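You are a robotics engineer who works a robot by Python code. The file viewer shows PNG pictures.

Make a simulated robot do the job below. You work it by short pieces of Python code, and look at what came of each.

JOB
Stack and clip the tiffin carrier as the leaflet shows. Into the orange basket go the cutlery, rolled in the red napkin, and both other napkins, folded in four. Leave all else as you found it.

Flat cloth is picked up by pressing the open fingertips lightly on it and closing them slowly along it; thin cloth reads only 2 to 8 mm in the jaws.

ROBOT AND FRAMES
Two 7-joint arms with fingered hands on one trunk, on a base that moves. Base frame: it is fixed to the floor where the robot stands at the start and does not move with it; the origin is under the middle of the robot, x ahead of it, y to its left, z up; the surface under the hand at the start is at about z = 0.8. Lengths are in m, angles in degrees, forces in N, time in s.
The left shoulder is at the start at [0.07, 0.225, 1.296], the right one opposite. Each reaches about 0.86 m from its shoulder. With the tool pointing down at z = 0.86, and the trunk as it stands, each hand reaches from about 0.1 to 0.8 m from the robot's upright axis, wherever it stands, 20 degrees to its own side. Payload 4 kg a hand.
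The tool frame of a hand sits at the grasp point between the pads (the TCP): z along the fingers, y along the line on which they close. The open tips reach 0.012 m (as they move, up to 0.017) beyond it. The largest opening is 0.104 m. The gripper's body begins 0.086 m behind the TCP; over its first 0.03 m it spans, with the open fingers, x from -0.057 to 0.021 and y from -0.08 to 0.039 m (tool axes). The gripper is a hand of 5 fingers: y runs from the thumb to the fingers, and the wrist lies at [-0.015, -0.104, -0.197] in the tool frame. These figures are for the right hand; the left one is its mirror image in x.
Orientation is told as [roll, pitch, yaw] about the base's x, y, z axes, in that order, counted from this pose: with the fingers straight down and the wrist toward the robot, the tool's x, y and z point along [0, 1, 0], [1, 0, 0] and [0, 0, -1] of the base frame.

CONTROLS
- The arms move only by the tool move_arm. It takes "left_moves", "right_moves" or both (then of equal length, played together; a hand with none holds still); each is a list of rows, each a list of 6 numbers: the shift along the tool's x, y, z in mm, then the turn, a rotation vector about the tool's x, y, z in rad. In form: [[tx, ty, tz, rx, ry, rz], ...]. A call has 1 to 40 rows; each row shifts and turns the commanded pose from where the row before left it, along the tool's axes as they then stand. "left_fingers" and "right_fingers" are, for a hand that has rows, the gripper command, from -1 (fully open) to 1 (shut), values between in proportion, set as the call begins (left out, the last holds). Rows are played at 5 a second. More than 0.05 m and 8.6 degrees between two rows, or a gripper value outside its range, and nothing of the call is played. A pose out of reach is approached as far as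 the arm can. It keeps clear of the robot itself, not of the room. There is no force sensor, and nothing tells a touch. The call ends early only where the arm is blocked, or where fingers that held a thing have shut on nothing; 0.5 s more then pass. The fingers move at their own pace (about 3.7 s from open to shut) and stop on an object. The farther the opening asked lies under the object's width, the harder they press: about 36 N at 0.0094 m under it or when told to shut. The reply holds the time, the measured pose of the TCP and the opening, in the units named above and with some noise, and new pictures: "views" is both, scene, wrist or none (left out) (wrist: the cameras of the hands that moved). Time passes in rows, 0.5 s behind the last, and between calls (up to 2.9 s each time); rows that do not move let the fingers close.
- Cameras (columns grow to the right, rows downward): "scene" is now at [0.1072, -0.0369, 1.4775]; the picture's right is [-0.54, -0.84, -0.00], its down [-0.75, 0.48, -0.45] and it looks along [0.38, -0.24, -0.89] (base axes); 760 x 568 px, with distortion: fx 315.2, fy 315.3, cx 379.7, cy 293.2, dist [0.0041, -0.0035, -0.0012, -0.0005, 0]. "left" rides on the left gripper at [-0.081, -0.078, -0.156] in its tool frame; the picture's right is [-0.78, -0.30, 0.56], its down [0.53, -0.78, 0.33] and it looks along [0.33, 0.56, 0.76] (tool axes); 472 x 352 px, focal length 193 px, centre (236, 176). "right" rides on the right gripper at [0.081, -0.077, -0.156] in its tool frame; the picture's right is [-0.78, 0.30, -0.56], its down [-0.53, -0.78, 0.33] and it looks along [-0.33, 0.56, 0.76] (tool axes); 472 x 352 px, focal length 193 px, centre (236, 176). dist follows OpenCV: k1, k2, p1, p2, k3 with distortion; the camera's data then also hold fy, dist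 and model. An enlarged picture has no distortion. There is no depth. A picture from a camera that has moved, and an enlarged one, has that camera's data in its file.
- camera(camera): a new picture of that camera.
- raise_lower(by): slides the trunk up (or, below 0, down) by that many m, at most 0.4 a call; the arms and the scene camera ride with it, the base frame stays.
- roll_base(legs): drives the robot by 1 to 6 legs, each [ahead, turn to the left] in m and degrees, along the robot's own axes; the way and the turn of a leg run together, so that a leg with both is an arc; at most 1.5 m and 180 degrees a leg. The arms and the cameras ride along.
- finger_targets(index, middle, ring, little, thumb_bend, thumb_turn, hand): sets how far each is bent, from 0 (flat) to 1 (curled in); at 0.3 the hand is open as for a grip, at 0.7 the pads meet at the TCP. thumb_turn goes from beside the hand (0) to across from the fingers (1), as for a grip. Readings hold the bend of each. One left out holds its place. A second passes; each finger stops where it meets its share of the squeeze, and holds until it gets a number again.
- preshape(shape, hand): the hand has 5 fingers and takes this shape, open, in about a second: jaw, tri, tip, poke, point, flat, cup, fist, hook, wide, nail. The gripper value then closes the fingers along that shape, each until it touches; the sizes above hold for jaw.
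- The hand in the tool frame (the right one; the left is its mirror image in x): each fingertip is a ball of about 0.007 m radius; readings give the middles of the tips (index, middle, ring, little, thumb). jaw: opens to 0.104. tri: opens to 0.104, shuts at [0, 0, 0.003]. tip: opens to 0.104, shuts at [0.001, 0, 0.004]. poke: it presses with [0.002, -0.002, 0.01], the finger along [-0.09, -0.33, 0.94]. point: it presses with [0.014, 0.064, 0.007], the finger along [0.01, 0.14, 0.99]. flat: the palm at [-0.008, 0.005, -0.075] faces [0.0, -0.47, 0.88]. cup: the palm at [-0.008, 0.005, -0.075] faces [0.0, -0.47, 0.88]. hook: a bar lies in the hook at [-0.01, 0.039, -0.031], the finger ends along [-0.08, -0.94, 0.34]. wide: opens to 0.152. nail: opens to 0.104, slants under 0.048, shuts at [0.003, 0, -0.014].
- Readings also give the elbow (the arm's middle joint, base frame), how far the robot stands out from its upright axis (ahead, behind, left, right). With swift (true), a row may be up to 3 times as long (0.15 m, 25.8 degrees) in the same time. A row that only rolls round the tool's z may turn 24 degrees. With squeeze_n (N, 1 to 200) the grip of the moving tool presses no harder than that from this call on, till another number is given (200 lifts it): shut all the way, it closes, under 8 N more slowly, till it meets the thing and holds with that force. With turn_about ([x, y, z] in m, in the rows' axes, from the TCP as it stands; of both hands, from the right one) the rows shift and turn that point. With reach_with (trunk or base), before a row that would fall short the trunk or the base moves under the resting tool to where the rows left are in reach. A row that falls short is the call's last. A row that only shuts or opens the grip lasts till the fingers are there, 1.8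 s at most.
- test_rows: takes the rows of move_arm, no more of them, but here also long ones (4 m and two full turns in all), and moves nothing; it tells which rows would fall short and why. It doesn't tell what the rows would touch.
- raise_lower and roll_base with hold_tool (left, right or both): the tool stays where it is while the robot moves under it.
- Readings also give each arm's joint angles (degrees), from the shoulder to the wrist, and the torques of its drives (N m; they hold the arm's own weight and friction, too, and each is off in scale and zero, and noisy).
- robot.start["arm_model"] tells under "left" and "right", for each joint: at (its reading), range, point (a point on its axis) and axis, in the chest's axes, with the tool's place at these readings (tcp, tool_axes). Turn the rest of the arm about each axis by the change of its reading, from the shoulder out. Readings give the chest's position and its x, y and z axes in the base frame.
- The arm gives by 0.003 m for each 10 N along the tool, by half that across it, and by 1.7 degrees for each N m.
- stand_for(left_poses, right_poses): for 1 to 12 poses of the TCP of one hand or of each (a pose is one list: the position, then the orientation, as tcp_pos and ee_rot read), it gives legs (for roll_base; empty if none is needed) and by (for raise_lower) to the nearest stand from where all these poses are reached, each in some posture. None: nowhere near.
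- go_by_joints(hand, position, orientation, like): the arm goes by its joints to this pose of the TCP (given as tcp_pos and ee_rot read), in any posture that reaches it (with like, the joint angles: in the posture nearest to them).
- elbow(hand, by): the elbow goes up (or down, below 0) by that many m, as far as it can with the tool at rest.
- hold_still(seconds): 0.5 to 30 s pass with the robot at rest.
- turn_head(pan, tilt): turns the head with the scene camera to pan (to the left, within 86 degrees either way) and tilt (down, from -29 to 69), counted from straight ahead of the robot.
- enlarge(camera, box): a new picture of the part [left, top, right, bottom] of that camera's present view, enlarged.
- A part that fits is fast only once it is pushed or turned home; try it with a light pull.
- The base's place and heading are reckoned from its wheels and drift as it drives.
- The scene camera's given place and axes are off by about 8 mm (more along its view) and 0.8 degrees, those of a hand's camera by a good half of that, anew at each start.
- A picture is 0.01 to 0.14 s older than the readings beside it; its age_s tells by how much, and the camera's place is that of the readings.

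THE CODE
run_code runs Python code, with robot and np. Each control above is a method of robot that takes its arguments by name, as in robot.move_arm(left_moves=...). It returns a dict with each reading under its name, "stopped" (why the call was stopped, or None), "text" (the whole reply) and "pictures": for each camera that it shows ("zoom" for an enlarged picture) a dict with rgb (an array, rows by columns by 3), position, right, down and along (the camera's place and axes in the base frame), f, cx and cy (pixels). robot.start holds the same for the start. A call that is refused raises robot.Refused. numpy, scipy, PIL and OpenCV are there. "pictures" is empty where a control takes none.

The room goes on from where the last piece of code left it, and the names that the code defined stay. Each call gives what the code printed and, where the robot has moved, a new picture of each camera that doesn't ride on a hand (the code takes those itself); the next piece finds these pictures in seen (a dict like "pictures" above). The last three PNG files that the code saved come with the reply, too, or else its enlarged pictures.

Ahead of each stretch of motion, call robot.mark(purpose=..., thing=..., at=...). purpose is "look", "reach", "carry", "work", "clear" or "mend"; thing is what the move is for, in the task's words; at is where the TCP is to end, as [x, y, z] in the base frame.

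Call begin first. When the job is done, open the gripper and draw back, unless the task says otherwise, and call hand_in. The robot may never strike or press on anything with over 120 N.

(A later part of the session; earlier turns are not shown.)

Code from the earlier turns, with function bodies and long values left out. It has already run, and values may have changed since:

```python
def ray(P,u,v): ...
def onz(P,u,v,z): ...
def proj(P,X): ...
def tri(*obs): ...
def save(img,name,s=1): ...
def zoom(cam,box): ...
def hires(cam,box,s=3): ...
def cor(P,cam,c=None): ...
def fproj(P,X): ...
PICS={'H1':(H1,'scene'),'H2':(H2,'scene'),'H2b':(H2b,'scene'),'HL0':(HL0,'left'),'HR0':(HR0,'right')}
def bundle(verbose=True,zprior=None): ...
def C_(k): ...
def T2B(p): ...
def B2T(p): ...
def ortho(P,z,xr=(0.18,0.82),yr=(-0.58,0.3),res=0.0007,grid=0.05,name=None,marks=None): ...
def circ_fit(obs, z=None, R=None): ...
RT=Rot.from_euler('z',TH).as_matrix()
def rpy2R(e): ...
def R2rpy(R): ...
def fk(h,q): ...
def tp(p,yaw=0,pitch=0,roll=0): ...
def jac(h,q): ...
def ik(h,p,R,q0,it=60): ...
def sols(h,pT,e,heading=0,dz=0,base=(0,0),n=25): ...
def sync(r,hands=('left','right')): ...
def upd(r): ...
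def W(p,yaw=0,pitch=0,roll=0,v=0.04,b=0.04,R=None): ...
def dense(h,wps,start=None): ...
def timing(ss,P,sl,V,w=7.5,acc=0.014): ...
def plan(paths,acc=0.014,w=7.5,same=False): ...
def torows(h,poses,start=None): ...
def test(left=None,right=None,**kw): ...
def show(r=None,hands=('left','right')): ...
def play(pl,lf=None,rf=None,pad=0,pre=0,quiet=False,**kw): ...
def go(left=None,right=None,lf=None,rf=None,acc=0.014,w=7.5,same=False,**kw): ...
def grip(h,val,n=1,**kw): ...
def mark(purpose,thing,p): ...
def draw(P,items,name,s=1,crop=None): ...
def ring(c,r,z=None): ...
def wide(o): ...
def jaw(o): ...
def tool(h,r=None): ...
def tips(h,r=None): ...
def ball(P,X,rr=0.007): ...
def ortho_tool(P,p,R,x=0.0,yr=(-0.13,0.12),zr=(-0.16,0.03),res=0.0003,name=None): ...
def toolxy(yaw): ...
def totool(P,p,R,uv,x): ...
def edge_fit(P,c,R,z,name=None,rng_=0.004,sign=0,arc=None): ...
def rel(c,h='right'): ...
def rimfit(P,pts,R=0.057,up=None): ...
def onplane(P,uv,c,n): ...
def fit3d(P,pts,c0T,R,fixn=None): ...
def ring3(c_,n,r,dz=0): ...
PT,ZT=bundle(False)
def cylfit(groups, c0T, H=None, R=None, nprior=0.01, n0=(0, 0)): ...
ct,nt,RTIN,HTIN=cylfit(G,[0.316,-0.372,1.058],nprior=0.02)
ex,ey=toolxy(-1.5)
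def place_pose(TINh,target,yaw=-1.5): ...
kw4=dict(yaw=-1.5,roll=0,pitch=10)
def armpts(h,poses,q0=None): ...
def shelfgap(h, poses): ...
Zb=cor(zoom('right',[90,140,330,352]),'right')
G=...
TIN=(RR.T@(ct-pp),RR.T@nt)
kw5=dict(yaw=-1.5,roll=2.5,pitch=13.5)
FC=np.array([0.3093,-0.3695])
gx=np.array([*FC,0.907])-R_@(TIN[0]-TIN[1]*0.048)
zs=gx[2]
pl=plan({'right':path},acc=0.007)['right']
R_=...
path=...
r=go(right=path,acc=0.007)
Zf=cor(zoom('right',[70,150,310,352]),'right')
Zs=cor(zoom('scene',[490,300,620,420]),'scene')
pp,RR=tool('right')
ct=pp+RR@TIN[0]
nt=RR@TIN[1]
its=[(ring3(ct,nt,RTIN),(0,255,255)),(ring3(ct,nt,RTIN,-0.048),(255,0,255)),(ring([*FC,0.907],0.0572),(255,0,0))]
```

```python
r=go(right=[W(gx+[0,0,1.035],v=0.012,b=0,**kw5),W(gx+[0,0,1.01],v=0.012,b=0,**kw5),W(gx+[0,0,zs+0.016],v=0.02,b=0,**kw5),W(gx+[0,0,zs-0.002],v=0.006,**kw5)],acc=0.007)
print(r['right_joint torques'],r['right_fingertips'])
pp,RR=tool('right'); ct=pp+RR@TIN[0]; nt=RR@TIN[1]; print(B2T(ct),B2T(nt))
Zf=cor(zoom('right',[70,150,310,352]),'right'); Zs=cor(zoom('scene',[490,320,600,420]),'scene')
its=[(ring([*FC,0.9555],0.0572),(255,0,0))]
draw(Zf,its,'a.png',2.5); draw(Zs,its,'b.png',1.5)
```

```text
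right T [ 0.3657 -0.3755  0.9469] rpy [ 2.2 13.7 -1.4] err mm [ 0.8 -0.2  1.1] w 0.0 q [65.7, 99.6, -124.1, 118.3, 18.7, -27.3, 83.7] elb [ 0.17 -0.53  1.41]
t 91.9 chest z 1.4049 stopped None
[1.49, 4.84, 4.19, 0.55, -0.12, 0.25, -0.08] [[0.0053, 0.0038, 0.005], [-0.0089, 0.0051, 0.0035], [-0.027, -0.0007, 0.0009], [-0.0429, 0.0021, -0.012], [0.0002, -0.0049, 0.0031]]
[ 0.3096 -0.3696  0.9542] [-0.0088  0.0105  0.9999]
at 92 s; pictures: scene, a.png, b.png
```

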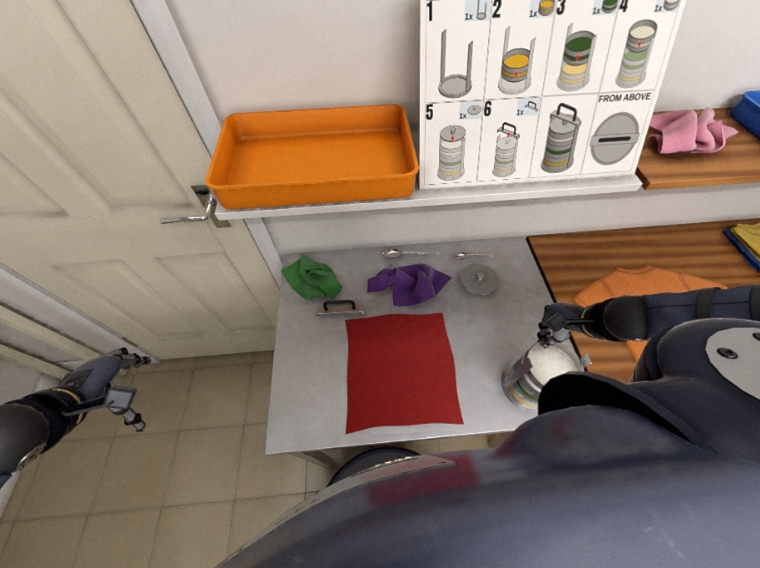

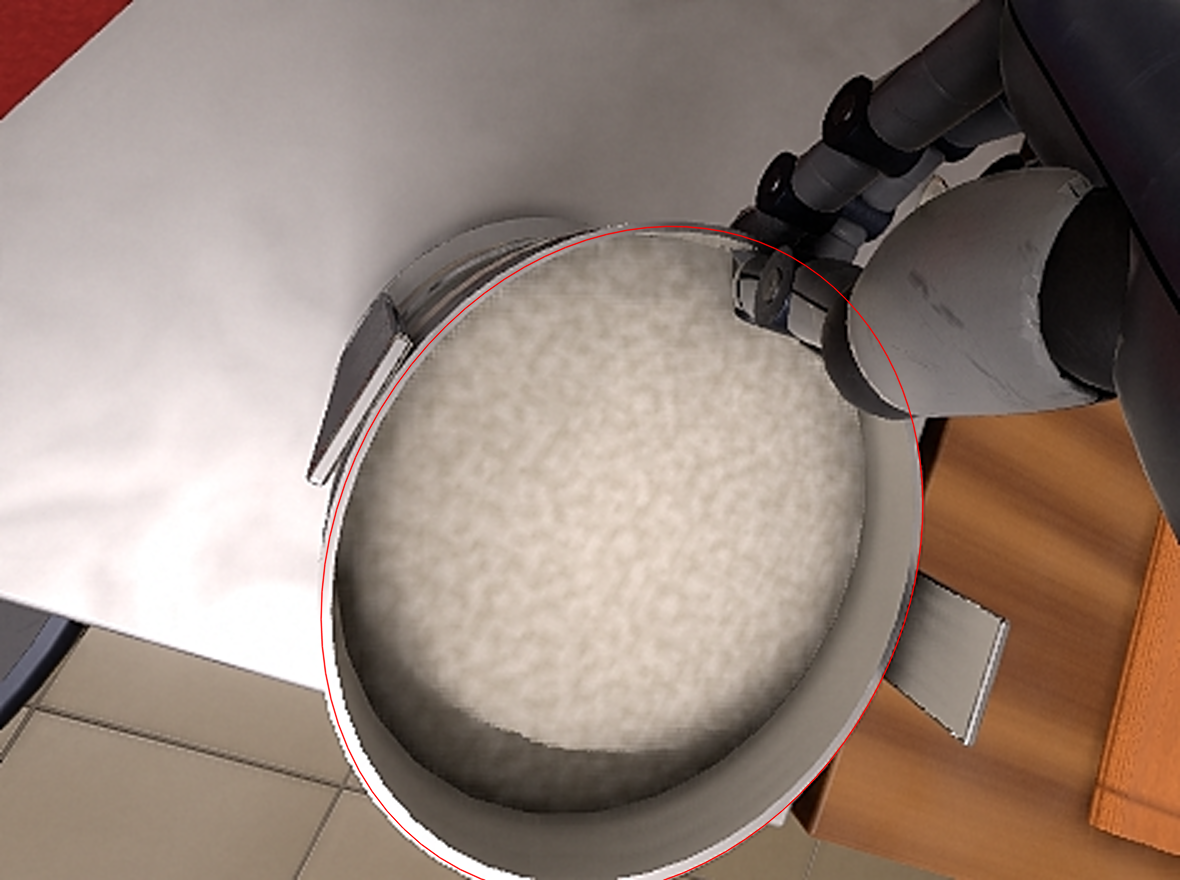

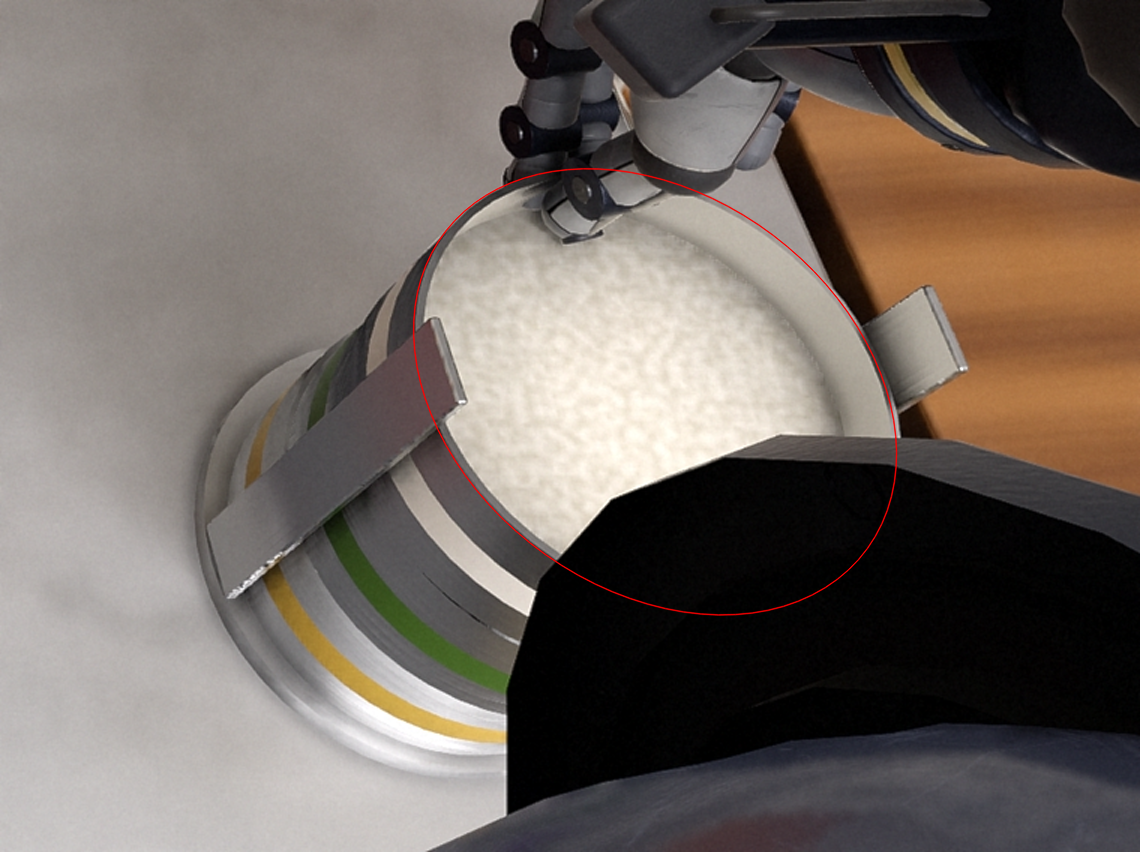

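```python
kn=B2T(PT['knob']); print(kn)
kw6=dict(yaw=-1.5,roll=0,pitch=0)
gl=np.array([kn[0],kn[1],0])+0.002*ex
path=[W(gx+[0,0,0.985],v=0.02,b=0.015,**kw5),W([0.50,-0.35,0.96],v=0.04,b=0.06,**kw6),W(gl+[-0.01,0,0.88],v=0.035,b=0.02,**kw6),W(gl+[0,0,0.858],v=0.02,**kw6)]
test(right=path); print(shelfgap('right',plan({'right':path})['right']))
mark('clear','white tin',gx+[0,0,0.985])
r=grip('right',wide(0.04),n=1,quiet=True); print(r['right_fingertips'])
mark('reach','lid',gl+[0,0,0.822])
r=go(right=path); print(r['right_fingertips'],r['right_bend'])
Zg=cor(zoom('right',[120,130,320,300]),'right')
draw(Zg,[(ring(kn,0.0095),(0,255,255)),(ring(kn,0.0572,0.808),(0,255,255))]+[(ball(Zg,t),(0,255,0)) for t in tips('right')],'a.png',2.5)
Zs=cor(zoom('scene',[490,320,600,420]),'scene'); draw(Zs,its,'b.png',1.5)
```

```text
[ 0.6426 -0.3299  0.8242]
13 rows: every row is in reach
right fingertips at the last pose, as now bent (base frame): [[0.54, -0.481, 0.852], [0.536, -0.496, 0.854], [0.524, -0.511, 0.857], [0.523, -0.527, 0.869], [0.528, -0.484, 0.854]]
[0.221, 0.211, 0.195, 0.175, 0.156, 0.141, 0.13, 0.121, 0.113, 0.101, 0.092, 0.093, 0.094]
[[0.0063, 0.0275, 0.0051], [-0.0103, 0.0269, 0.0035], [-0.0274, 0.0272, 0.0004], [-0.0437, 0.0285, -0.0123], [-0.0004, -0.0279, 0.0019]]
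right T [ 0.6427 -0.3281  0.856 ] rpy [-0.1  0.1 -1.3] err mm [ 0.  -0.2 -2. ] w 0.0408 q [62.0, 55.5, -118.6, 65.9, 16.3, -16.6, 102.9] elb [ 0.36 -0.41  1.3 ]
t 96.3 chest z 1.4047 stopped None
[[0.0063, 0.0275, 0.0051], [-0.0103, 0.0269, 0.0035], [-0.0264, 0.0278, -0.0006], [-0.0437, 0.0285, -0.0123], [-0.0006, -0.0295, 0.0019]] [0.55, 0.55, 0.55, 0.55, 0.53, 1.0]
at 96 s; pictures: scene, a.png, b.png
```

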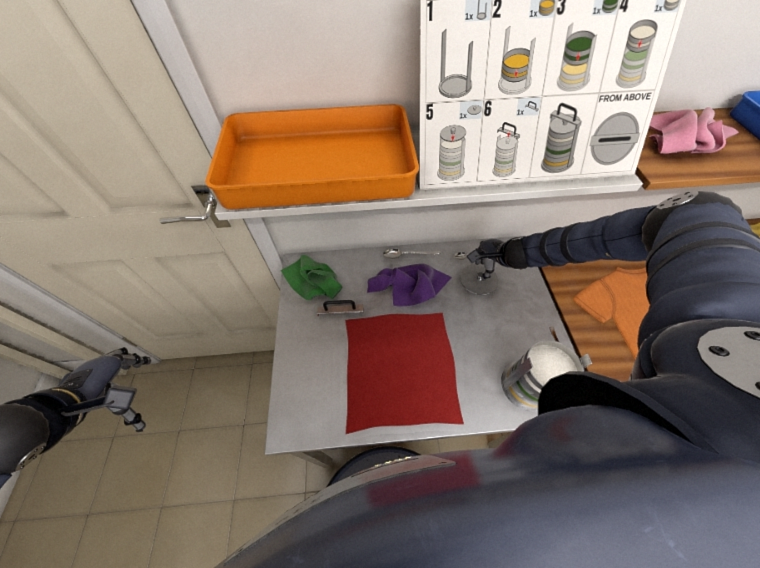

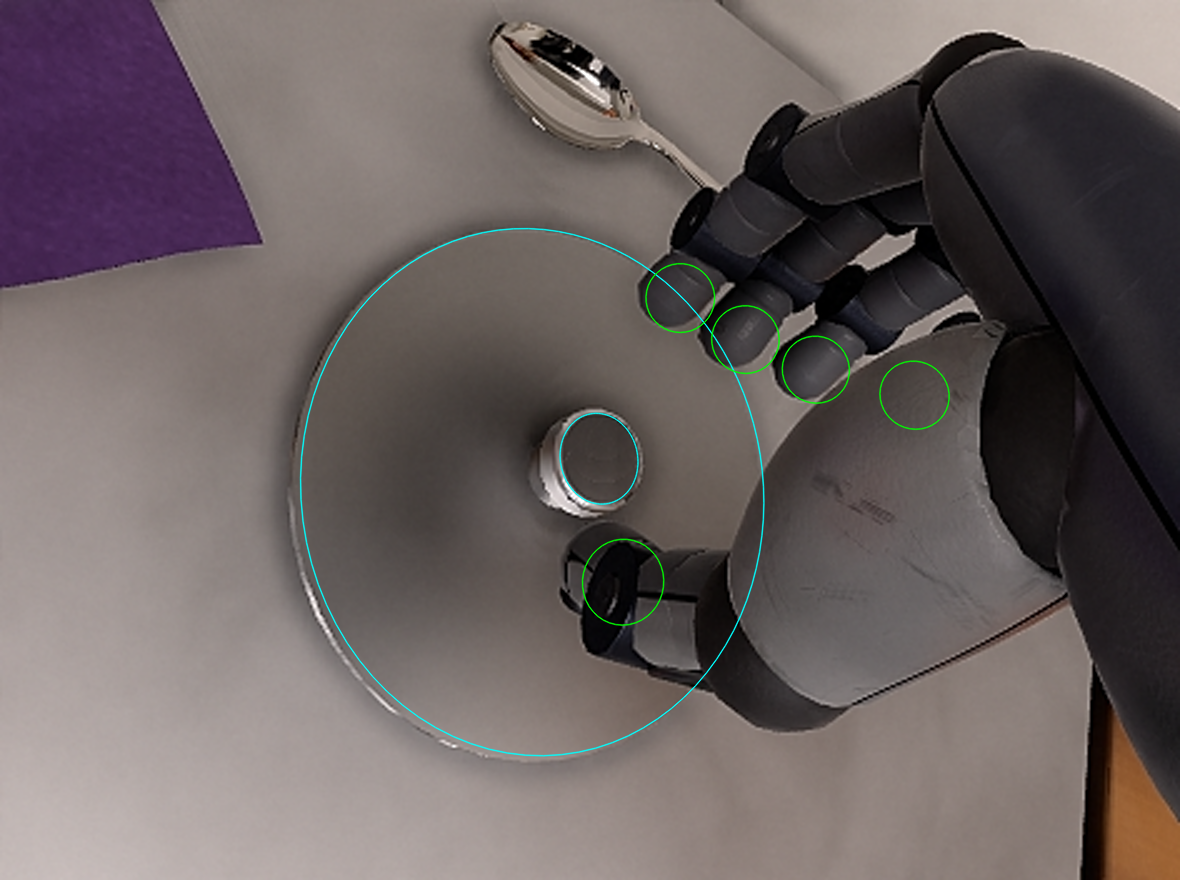

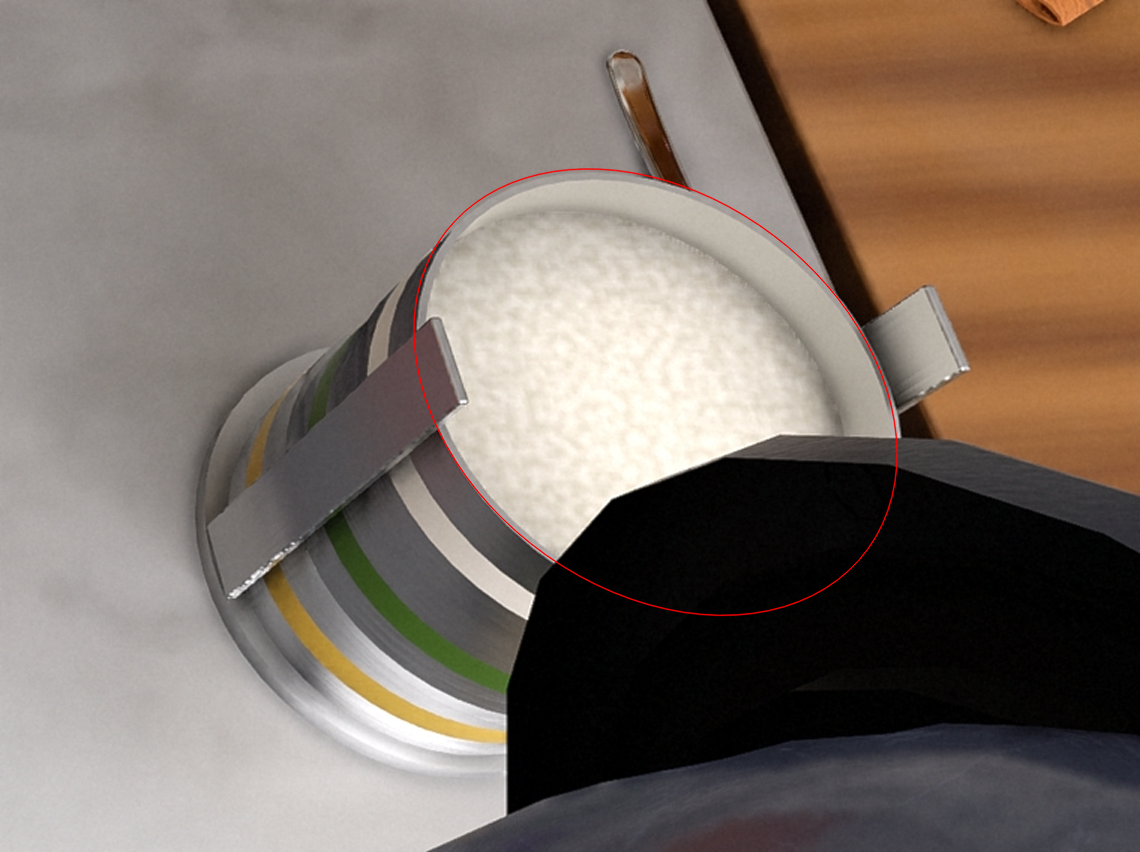

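```python
print(tri((Zg,599/2.5,458/2.5),(C_('H4'),871,183),(C_('HR0'),621,445),(C_('HL1'),1043,190))[0]@RT)
cl,rl,e=circ_fit([(Zg,[(u/2.5,v/2.5) for u,v in [(297,490),(330,350),(420,258),(520,229),(620,252),(763,470),(690,690),(550,758),(400,705),(320,600)]])],R=0.0572);print(cl,e)
gl=np.array([cl[0],cl[1],0])+0.002*ex
r=go(right=[W(gl+[0,0,0.8225],v=0.018,**kw6)])
r=grip('right',1.0,n=1,squeeze_n=16)
print(r['right_fingertips'],r['right_bend'])
Za=cor(zoom('right',[120,130,320,300]),'right'); draw(Za,[(ring(cl,0.0572),(0,255,255))],'a.png',2.5)
```

```text
[ 0.642  -0.3298  0.8248]
[ 0.642  -0.3298  0.8087] 0.0004220599337960568
right T [ 0.6415 -0.3281  0.8214] rpy [-0.1  0.  -1.3] err mm [-0.5 -0.2 -1.1] w 0.0408 q [54.2, 51.2, -112.6, 57.3, 11.8, -13.7, 105.6] elb [ 0.36 -0.39  1.27]
t 97.6 chest z 1.4047 stopped None
right T [ 0.6417 -0.3283  0.8214] rpy [-0.2  0.  -1.3] err mm [-0.3 -0.5 -1.1] w 0.009 q [54.2, 51.3, -112.6, 57.4, 11.7, -13.9, 105.5] elb [ 0.36 -0.39  1.27]
t 99.7 chest z 1.4047 stopped None
[[0.006, 0.0077, 0.0043], [-0.0118, 0.0107, 0.0041], [-0.0284, 0.0028, 0.0009], [-0.0423, 0.0044, -0.0128], [0.0017, -0.0176, 0.0028]] [0.7, 0.67, 0.71, 0.71, 0.62, 1.0]
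at 100 s; pictures: scene, a.png
```

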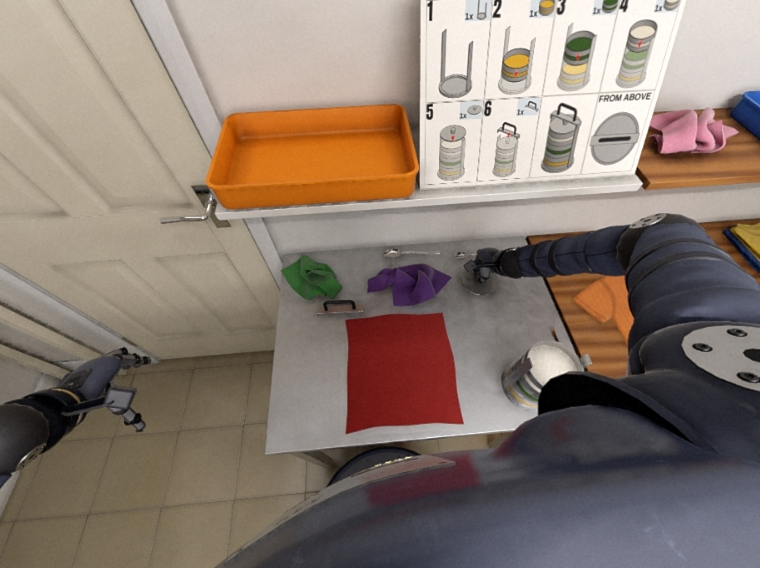

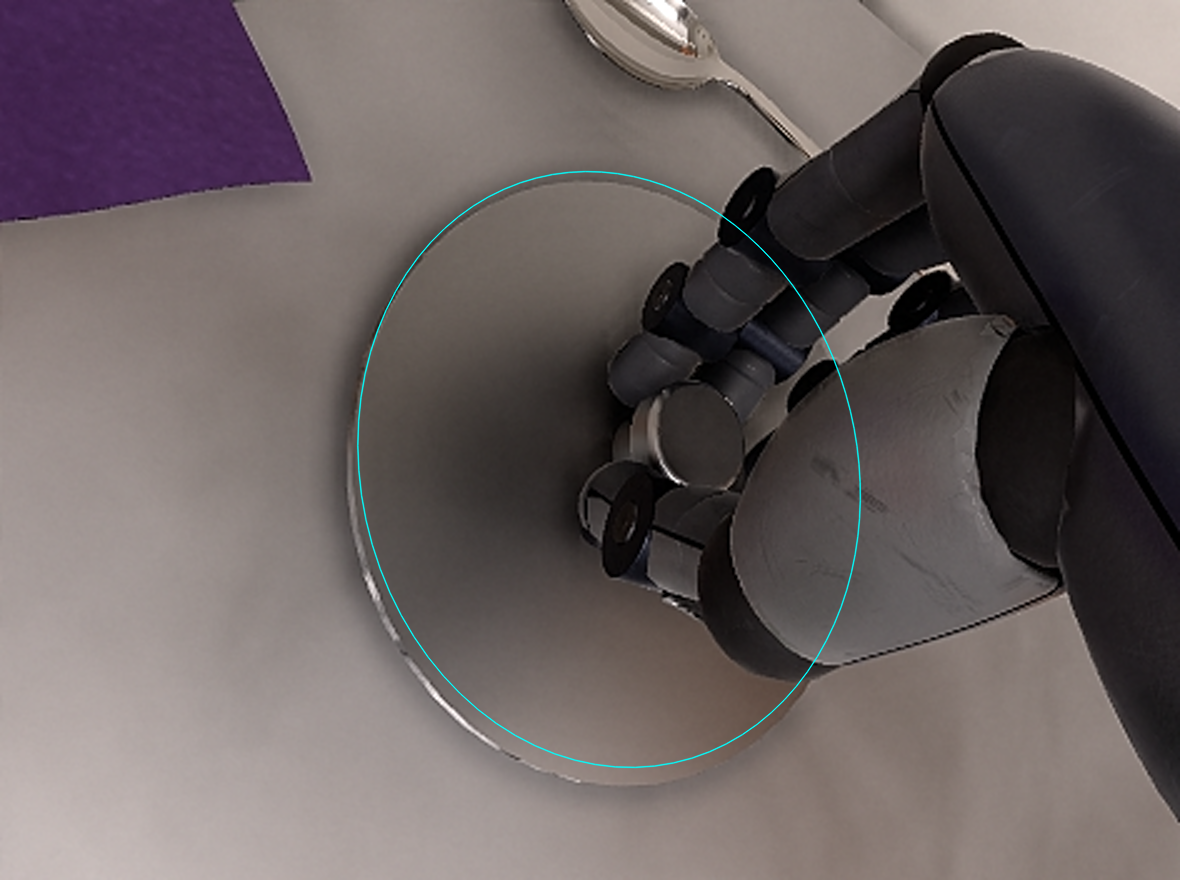

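```python
gx=np.array([*FC,0])+0.002*ex+0.0025*ey
path=[W(gl+[-0.005,0,0.865],v=0.025,b=0.03,**kw6),W([0.45,-0.36,1.02],v=0.04,b=0.07,**kw6),W(gx+[0,0,1.018],v=0.03,**kw6)]
test(right=path,acc=0.01); print(shelfgap('right',plan({'right':path},acc=0.01)['right']))
mark('carry','lid',gx+[0,0,0.971])
r=go(right=path,acc=0.01); print(r['right_fingertips'])
Zf=cor(zoom('right',[120,130,320,300]),'right'); Zs=cor(zoom('scene',[500,310,610,410]),'scene')
pp,RR=tool('right'); cl2=B2T(pp)+[-0.0025,-0.002,-0.0127]
its=[(ring(cl2,0.0572),(0,255,255)),(ring([*FC,0.955],0.0572),(255,0,0))]
draw(Zf,its,'a.png',2.5); draw(Zs,its,'b.png',1.5)
```

```text
16 rows: every row is in reach
right fingertips at the last pose, as now bent (base frame): [[0.213, -0.433, 1.014], [0.211, -0.45, 1.014], [0.199, -0.465, 1.017], [0.197, -0.48, 1.03], [0.188, -0.431, 1.015]]
[0.114, 0.107, 0.1, 0.102, 0.112, 0.115, 0.117, 0.12, 0.127, 0.138, 0.155, 0.179, 0.204, 0.225, 0.238, 0.242]
right T [ 0.3117 -0.3674  1.0177] rpy [-0.1  0.  -1.3] err mm [-0.2  0.2 -0.3] w 0.0073 q [73.7, 123.6, -134.5, 136.8, -10.1, -30.5, 89.8] elb [ 0.04 -0.52  1.44]
t 103.1 chest z 1.4038 stopped None
[[0.0078, 0.0075, 0.0036], [-0.0111, 0.0114, 0.0053], [-0.0276, 0.003, 0.0001], [-0.0423, 0.0044, -0.0128], [-0.0003, -0.0163, 0.0019]]
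at 103 s; pictures: scene, a.png, b.png
```

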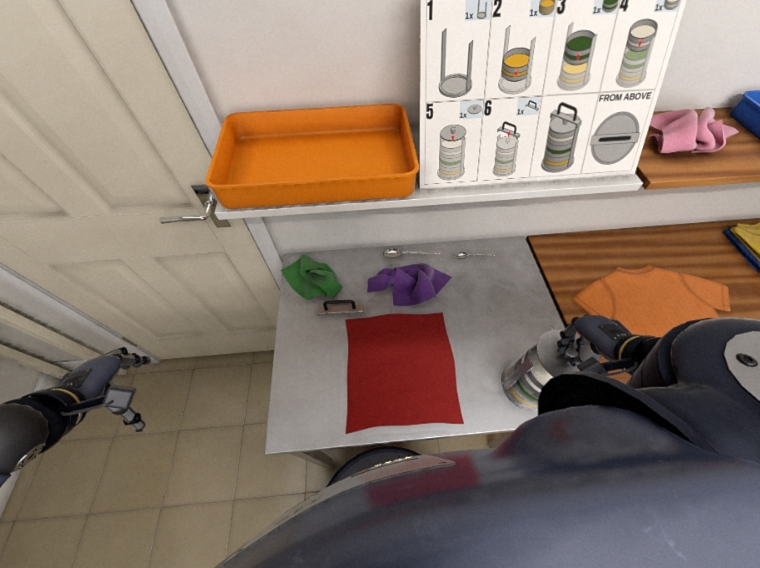

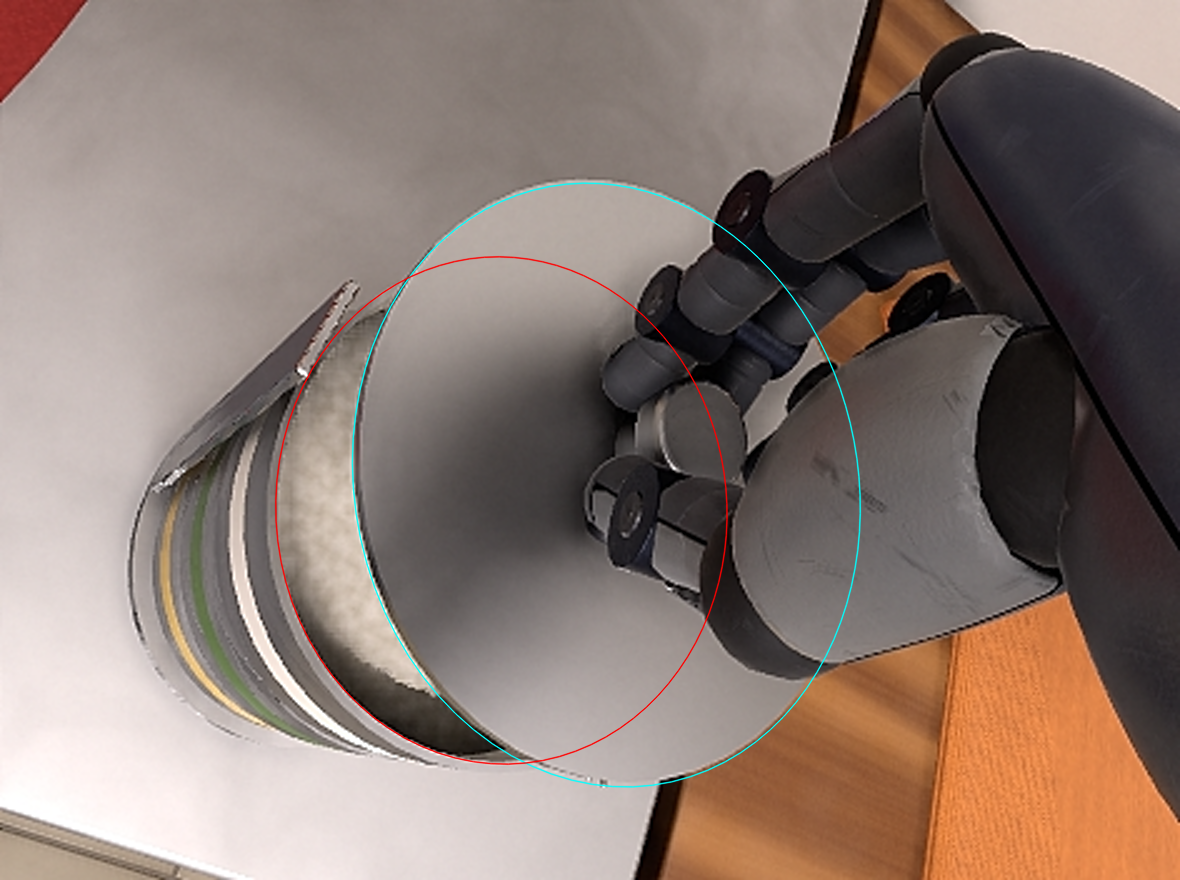

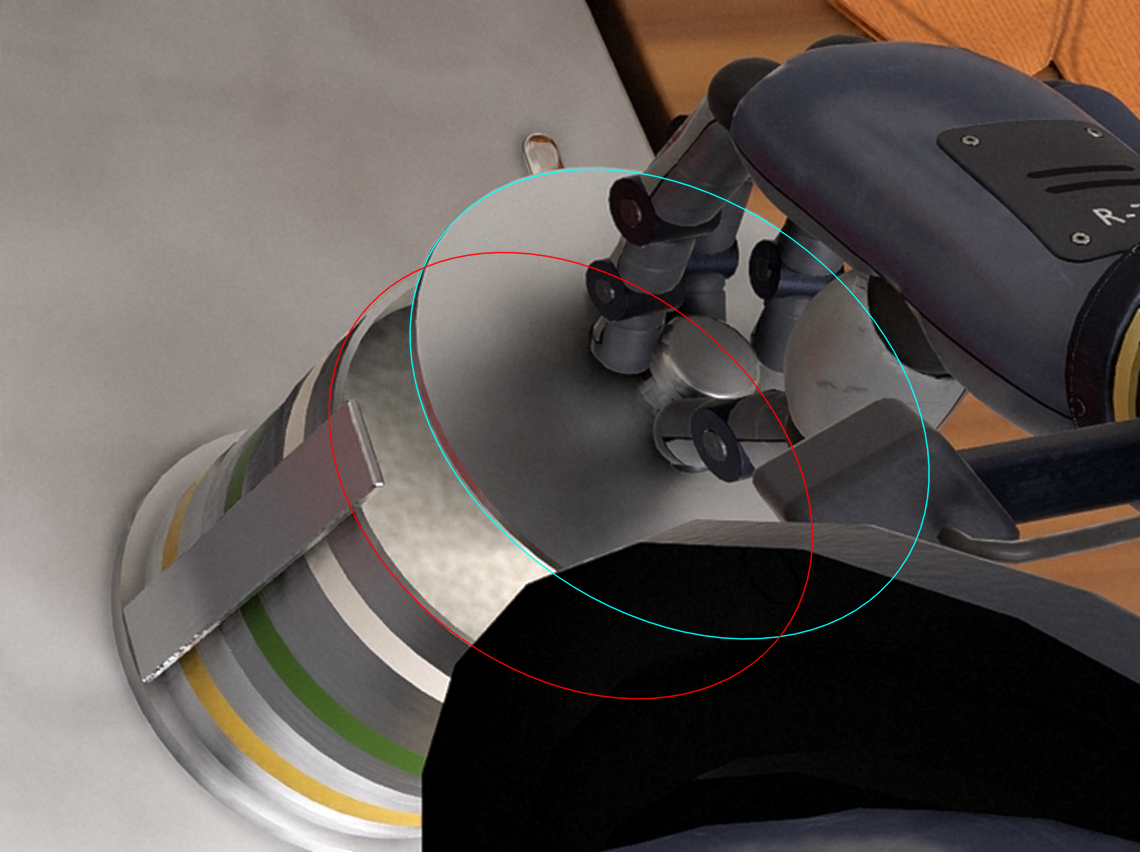

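```python
gx=gx+[0,0.0005,0]
r=go(right=[W(gx+[0,0,0.985],v=0.012,b=0,**kw6),W(gx+[0,0,0.9675],v=0.006,**kw6)],acc=0.007)
print(r['right_joint torques'],r['right_fingertips'])
Zf=cor(zoom('right',[120,130,320,300]),'right'); Zs=cor(zoom('scene',[500,310,610,410]),'scene')
its=[(ring([*FC,0.958],0.0572),(255,0,0))]
draw(Zf,its,'a.png',2.5); draw(Zs,its,'b.png',1.5)
Zh=zoom('scene',[305,280,375,335]); PICS['Zh']=(Zh,'scene'); save(Zh['rgb'],'c.png',1.5)
```

```text
right T [ 0.3121 -0.3667  0.9712] rpy [-0.3 -0.3 -1.3] err mm [0.3 0.3 3.7] w 0.007 q [76.9, 113.0, -145.8, 129.7, -27.0, -35.1, 108.8] elb [ 0.09 -0.53  1.42]
t 104.8 chest z 1.4046 stopped None
[-2.35, 0.76, 0.73, 1.09, 0.21, 0.27, -0.09] [[0.0071, 0.0057, 0.0037], [-0.0106, 0.0098, 0.0043], [-0.0276, 0.003, 0.0001], [-0.0423, 0.0044, -0.0128], [0.0017, -0.0143, 0.0027]]
at 105 s; pictures: scene, a.png, b.png, c.png
```

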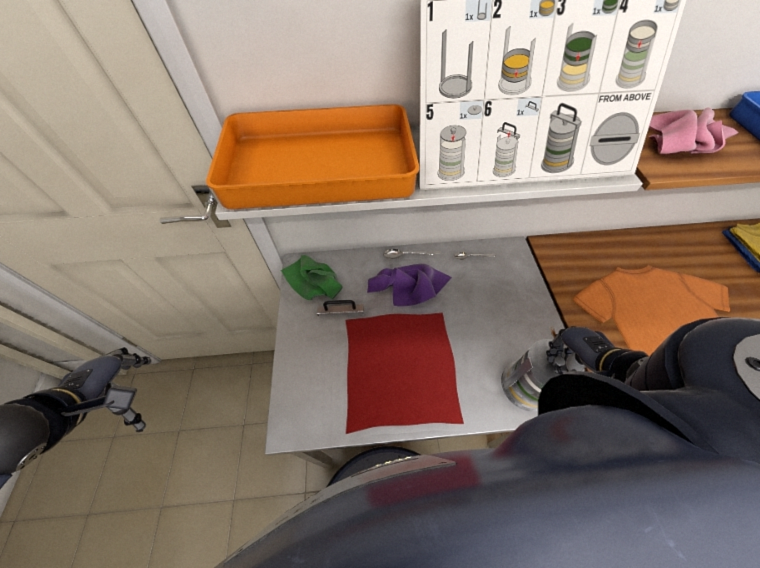

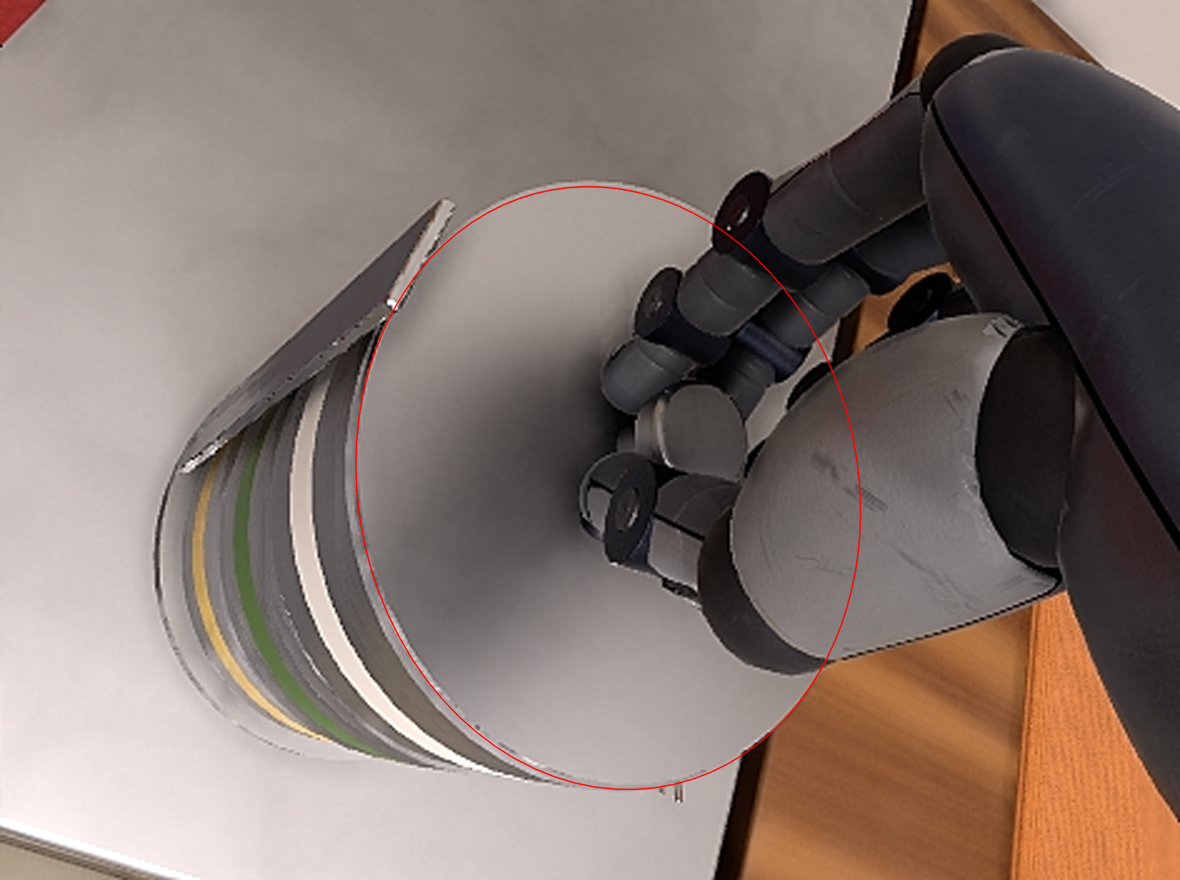

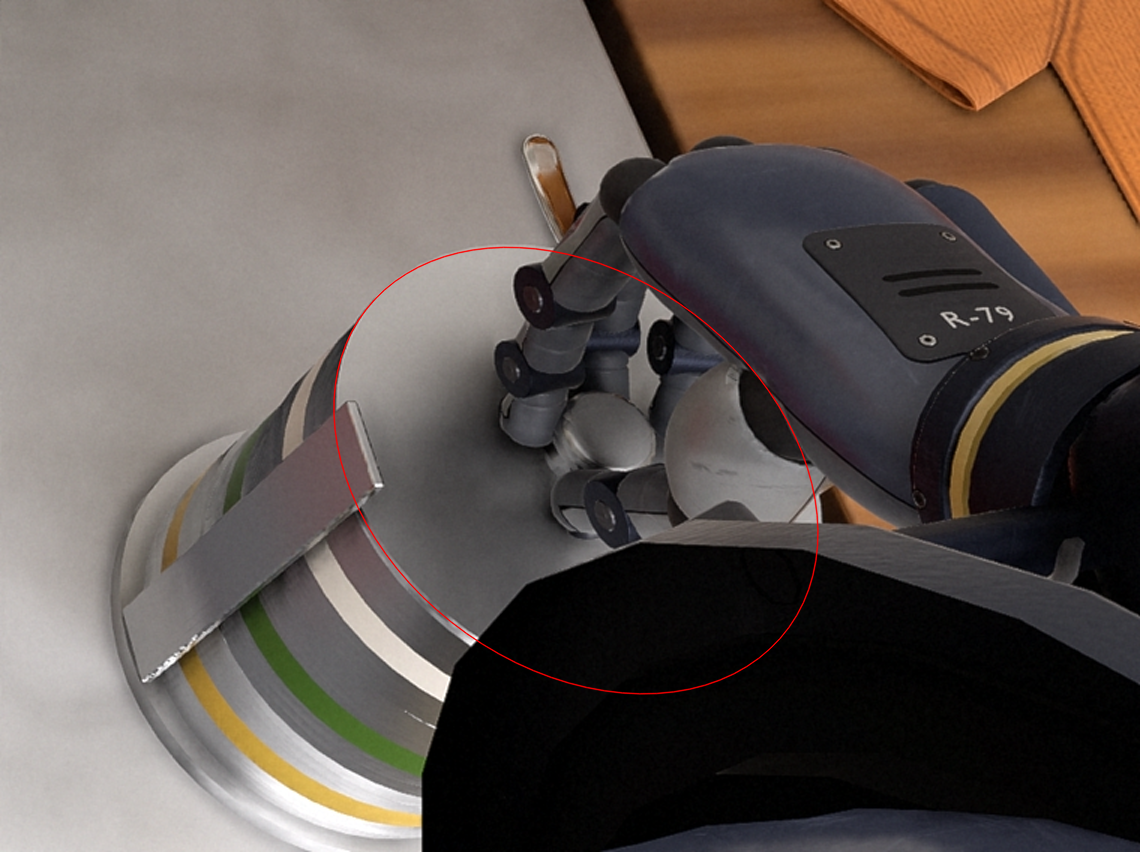

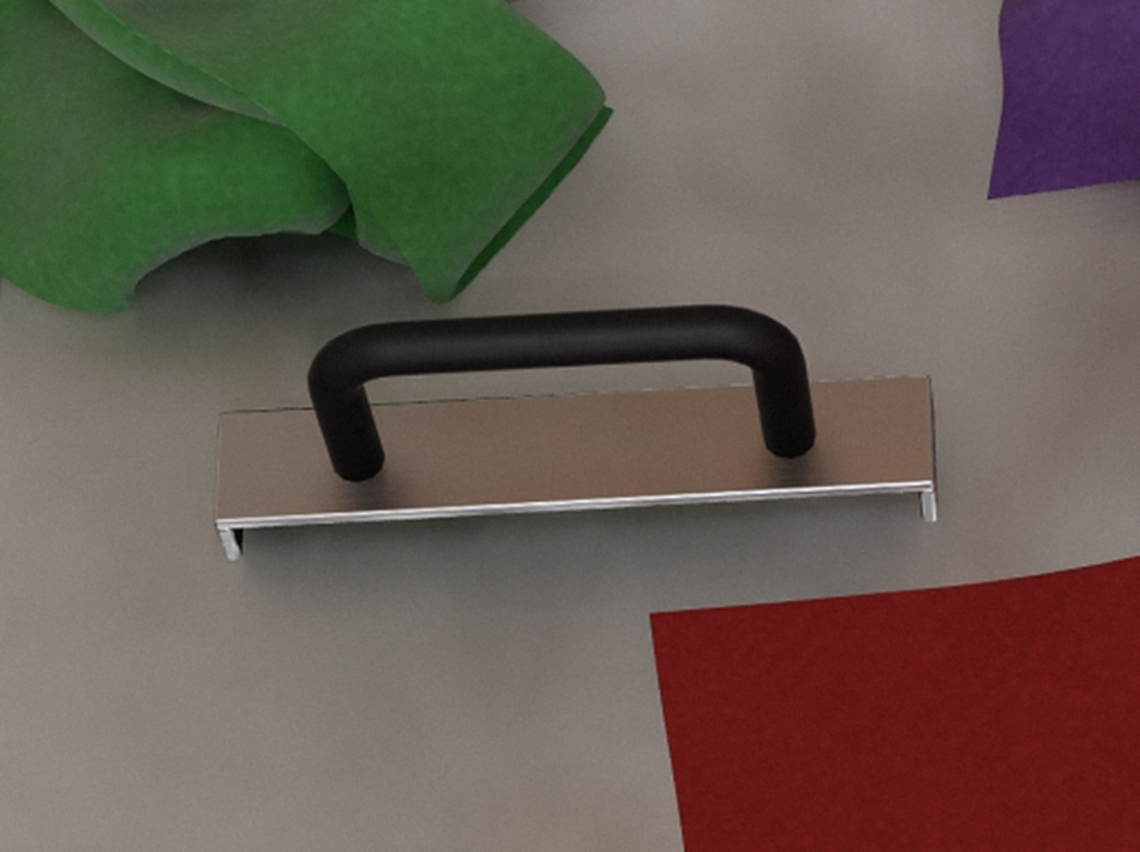

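```python
Zhc=C_('Zh'); k=1.5
bl=B2T(onz(Zhc,229/k,559/k,ZT)); br=B2T(onz(Zhc,937/k,521/k,ZT)); print('lip feet',bl,br)
for z in (0.811,0.813,0.815):
    print(z,[B2T(onz(Zhc,u/k,v/k,z))[:2] for u,v in [(220,412),(931,376),(217,521),(933,483)]])
print('NR',tri((Zhc,933/k,483/k),(C_('HL1'),531,504),(C_('HL0'),468,433))[0]@RT)
zp=0.813
cs=np.array([B2T(onz(Zhc,u/k,v/k,zp)) for u,v in [(220,412),(931,376),(217,521),(933,483)]]); hc=cs.mean(0)
dv=(cs[0]+cs[2]-cs[1]-cs[3])/2; hyaw=np.degrees(np.arctan2(-dv[0],dv[1])); print('centre',hc,'yaw',hyaw,'len',np.linalg.norm(dv),'width',np.linalg.norm(cs[0]-cs[2]))
o,d=ray(Zhc,555/k,339/k); o=B2T(o);d=B2T(d); print('bar centre',o+d*(hc[0]-o[0])/d[0])
for uv in [(446,203),(392,305)]: print('L top',B2T(onz(Zf,uv[0]/2.5,uv[1]/2.5,0.982)))
for uv in [(352,403),(379,485)]: print('L top scene',B2T(onz(Zs,uv[0]/1.5,uv[1]/1.5,0.982)))
print('L far',tri((Zf,446/2.5,203/2.5),(Zs,352/1.5,403/1.5))[0]@RT,'L near',tri((Zf,392/2.5,305/2.5),(Zs,379/1.5,485/1.5))[0]@RT)
```

```text
lip feet [0.559  0.1618 0.7991] [0.5548 0.0295 0.7991]
0.811 [array([0.5839, 0.1618]), array([0.5793, 0.0286]), array([0.5606, 0.162 ]), array([0.5563, 0.0296])]
0.813 [array([0.5827, 0.1615]), array([0.5781, 0.0285]), array([0.5594, 0.1616]), array([0.5552, 0.0295])]
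0.815 [array([0.5815, 0.1611]), array([0.5769, 0.0285]), array([0.5583, 0.1612]), array([0.5541, 0.0295])]
NR [0.5595 0.0301 0.8041]
centre [0.5689 0.0953 0.813 ] yaw -1.9044494509323453 len 0.13257513405806406 width 0.023242136722340725
bar centre [0.5689 0.0944 0.8524]
L top [ 0.3202 -0.3077  0.982 ]
L top [ 0.3002 -0.3076  0.982 ]
L top scene [ 0.3205 -0.3081  0.982 ]
L top scene [ 0.3001 -0.3076  0.982 ]
L far [ 0.3202 -0.3077  0.9824] L near [ 0.3001 -0.3076  0.9819]
at 105 s; pictures: none, as the robot has not moved
```

```python
ex,ey=toolxy(hyaw)
kh=dict(yaw=hyaw,roll=0,pitch=0)
gh=np.array([hc[0],hc[1],0])+0.003*ex
path=[W(gx+[0,0,1.008],v=0.02,b=0.015,**kw6),W([0.43,-0.30,1.0],v=0.04,b=0.06,**kw6),W([0.53,0.02,0.93],v=0.045,b=0.06,**kh),W(gh+[0,0,0.89],v=0.025,**kh)]
test(right=path); print(shelfgap('right',plan({'right':path})['right']))
mark('clear','lid',gx+[0,0,1.008])
r=grip('right',wide(0.04),n=1,quiet=True); print(r['right_fingertips'])
mark('reach','clip handle',gh+[0,0,0.8555])
r=go(right=path); print(r['right_fingertips'],r['right_bend'])
def handle_items(c,yaw,R=None):
    a,b=toolxy(yaw); up=np.array([0,0,1.0])
    if R is not None: a,b,up=R@a,R@b,R@up
    top=[T2B(c+sa*0.0663*a+sb*0.0116*b) for sa,sb in [(1,1),(1,-1),(-1,-1),(-1,1),(1,1)]]
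    bar=[T2B(c+s*0.04*a+0.039*up) for s in (1,-1)]
    return [(top,(0,255,255)),(bar,(255,0,255))]
Zg=cor(zoom('right',[120,110,340,290]),'right')
draw(Zg,handle_items(hc,hyaw),'a.png',2.5)
Zs=cor(zoom('scene',[500,320,610,410]),'scene'); draw(Zs,its,'b.png',1.5)
```

```text
19 rows: every row is in reach
right fingertips at the last pose, as now bent (base frame): [[0.581, -0.05, 0.884], [0.58, -0.068, 0.884], [0.568, -0.081, 0.887], [0.566, -0.097, 0.9], [0.559, -0.049, 0.885]]
[0.262, 0.253, 0.237, 0.213, 0.185, 0.164, 0.152, 0.148, 0.146, 0.143, 0.141, 0.139, 0.136, 0.136, 0.135, 0.13, 0.126, 0.124, 0.123]
[[0.0061, 0.0322, 0.0027], [-0.0112, 0.0311, 0.003], [-0.0276, 0.0269, 0.0012], [-0.0418, 0.0287, -0.0131], [-0.0001, -0.0321, 0.0031]]
right T [0.5674 0.0983 0.8873] rpy [-0.2  0.2 -1.8] err mm [-1.6  0.  -2.7] w 0.0385 q [62.2, 12.4, -108.3, 70.8, 27.5, -64.0, 105.9] elb [ 0.42 -0.17  1.25]
t 110.5 chest z 1.4046 stopped None
[[0.0059, 0.027, 0.0036], [-0.0112, 0.027, 0.004], [-0.0276, 0.0269, 0.0012], [-0.0418, 0.0287, -0.0131], [-0.0006, -0.0271, 0.0025]] [0.54, 0.55, 0.55, 0.55, 0.55, 1.0]
at 111 s; pictures: scene, a.png, b.png
```

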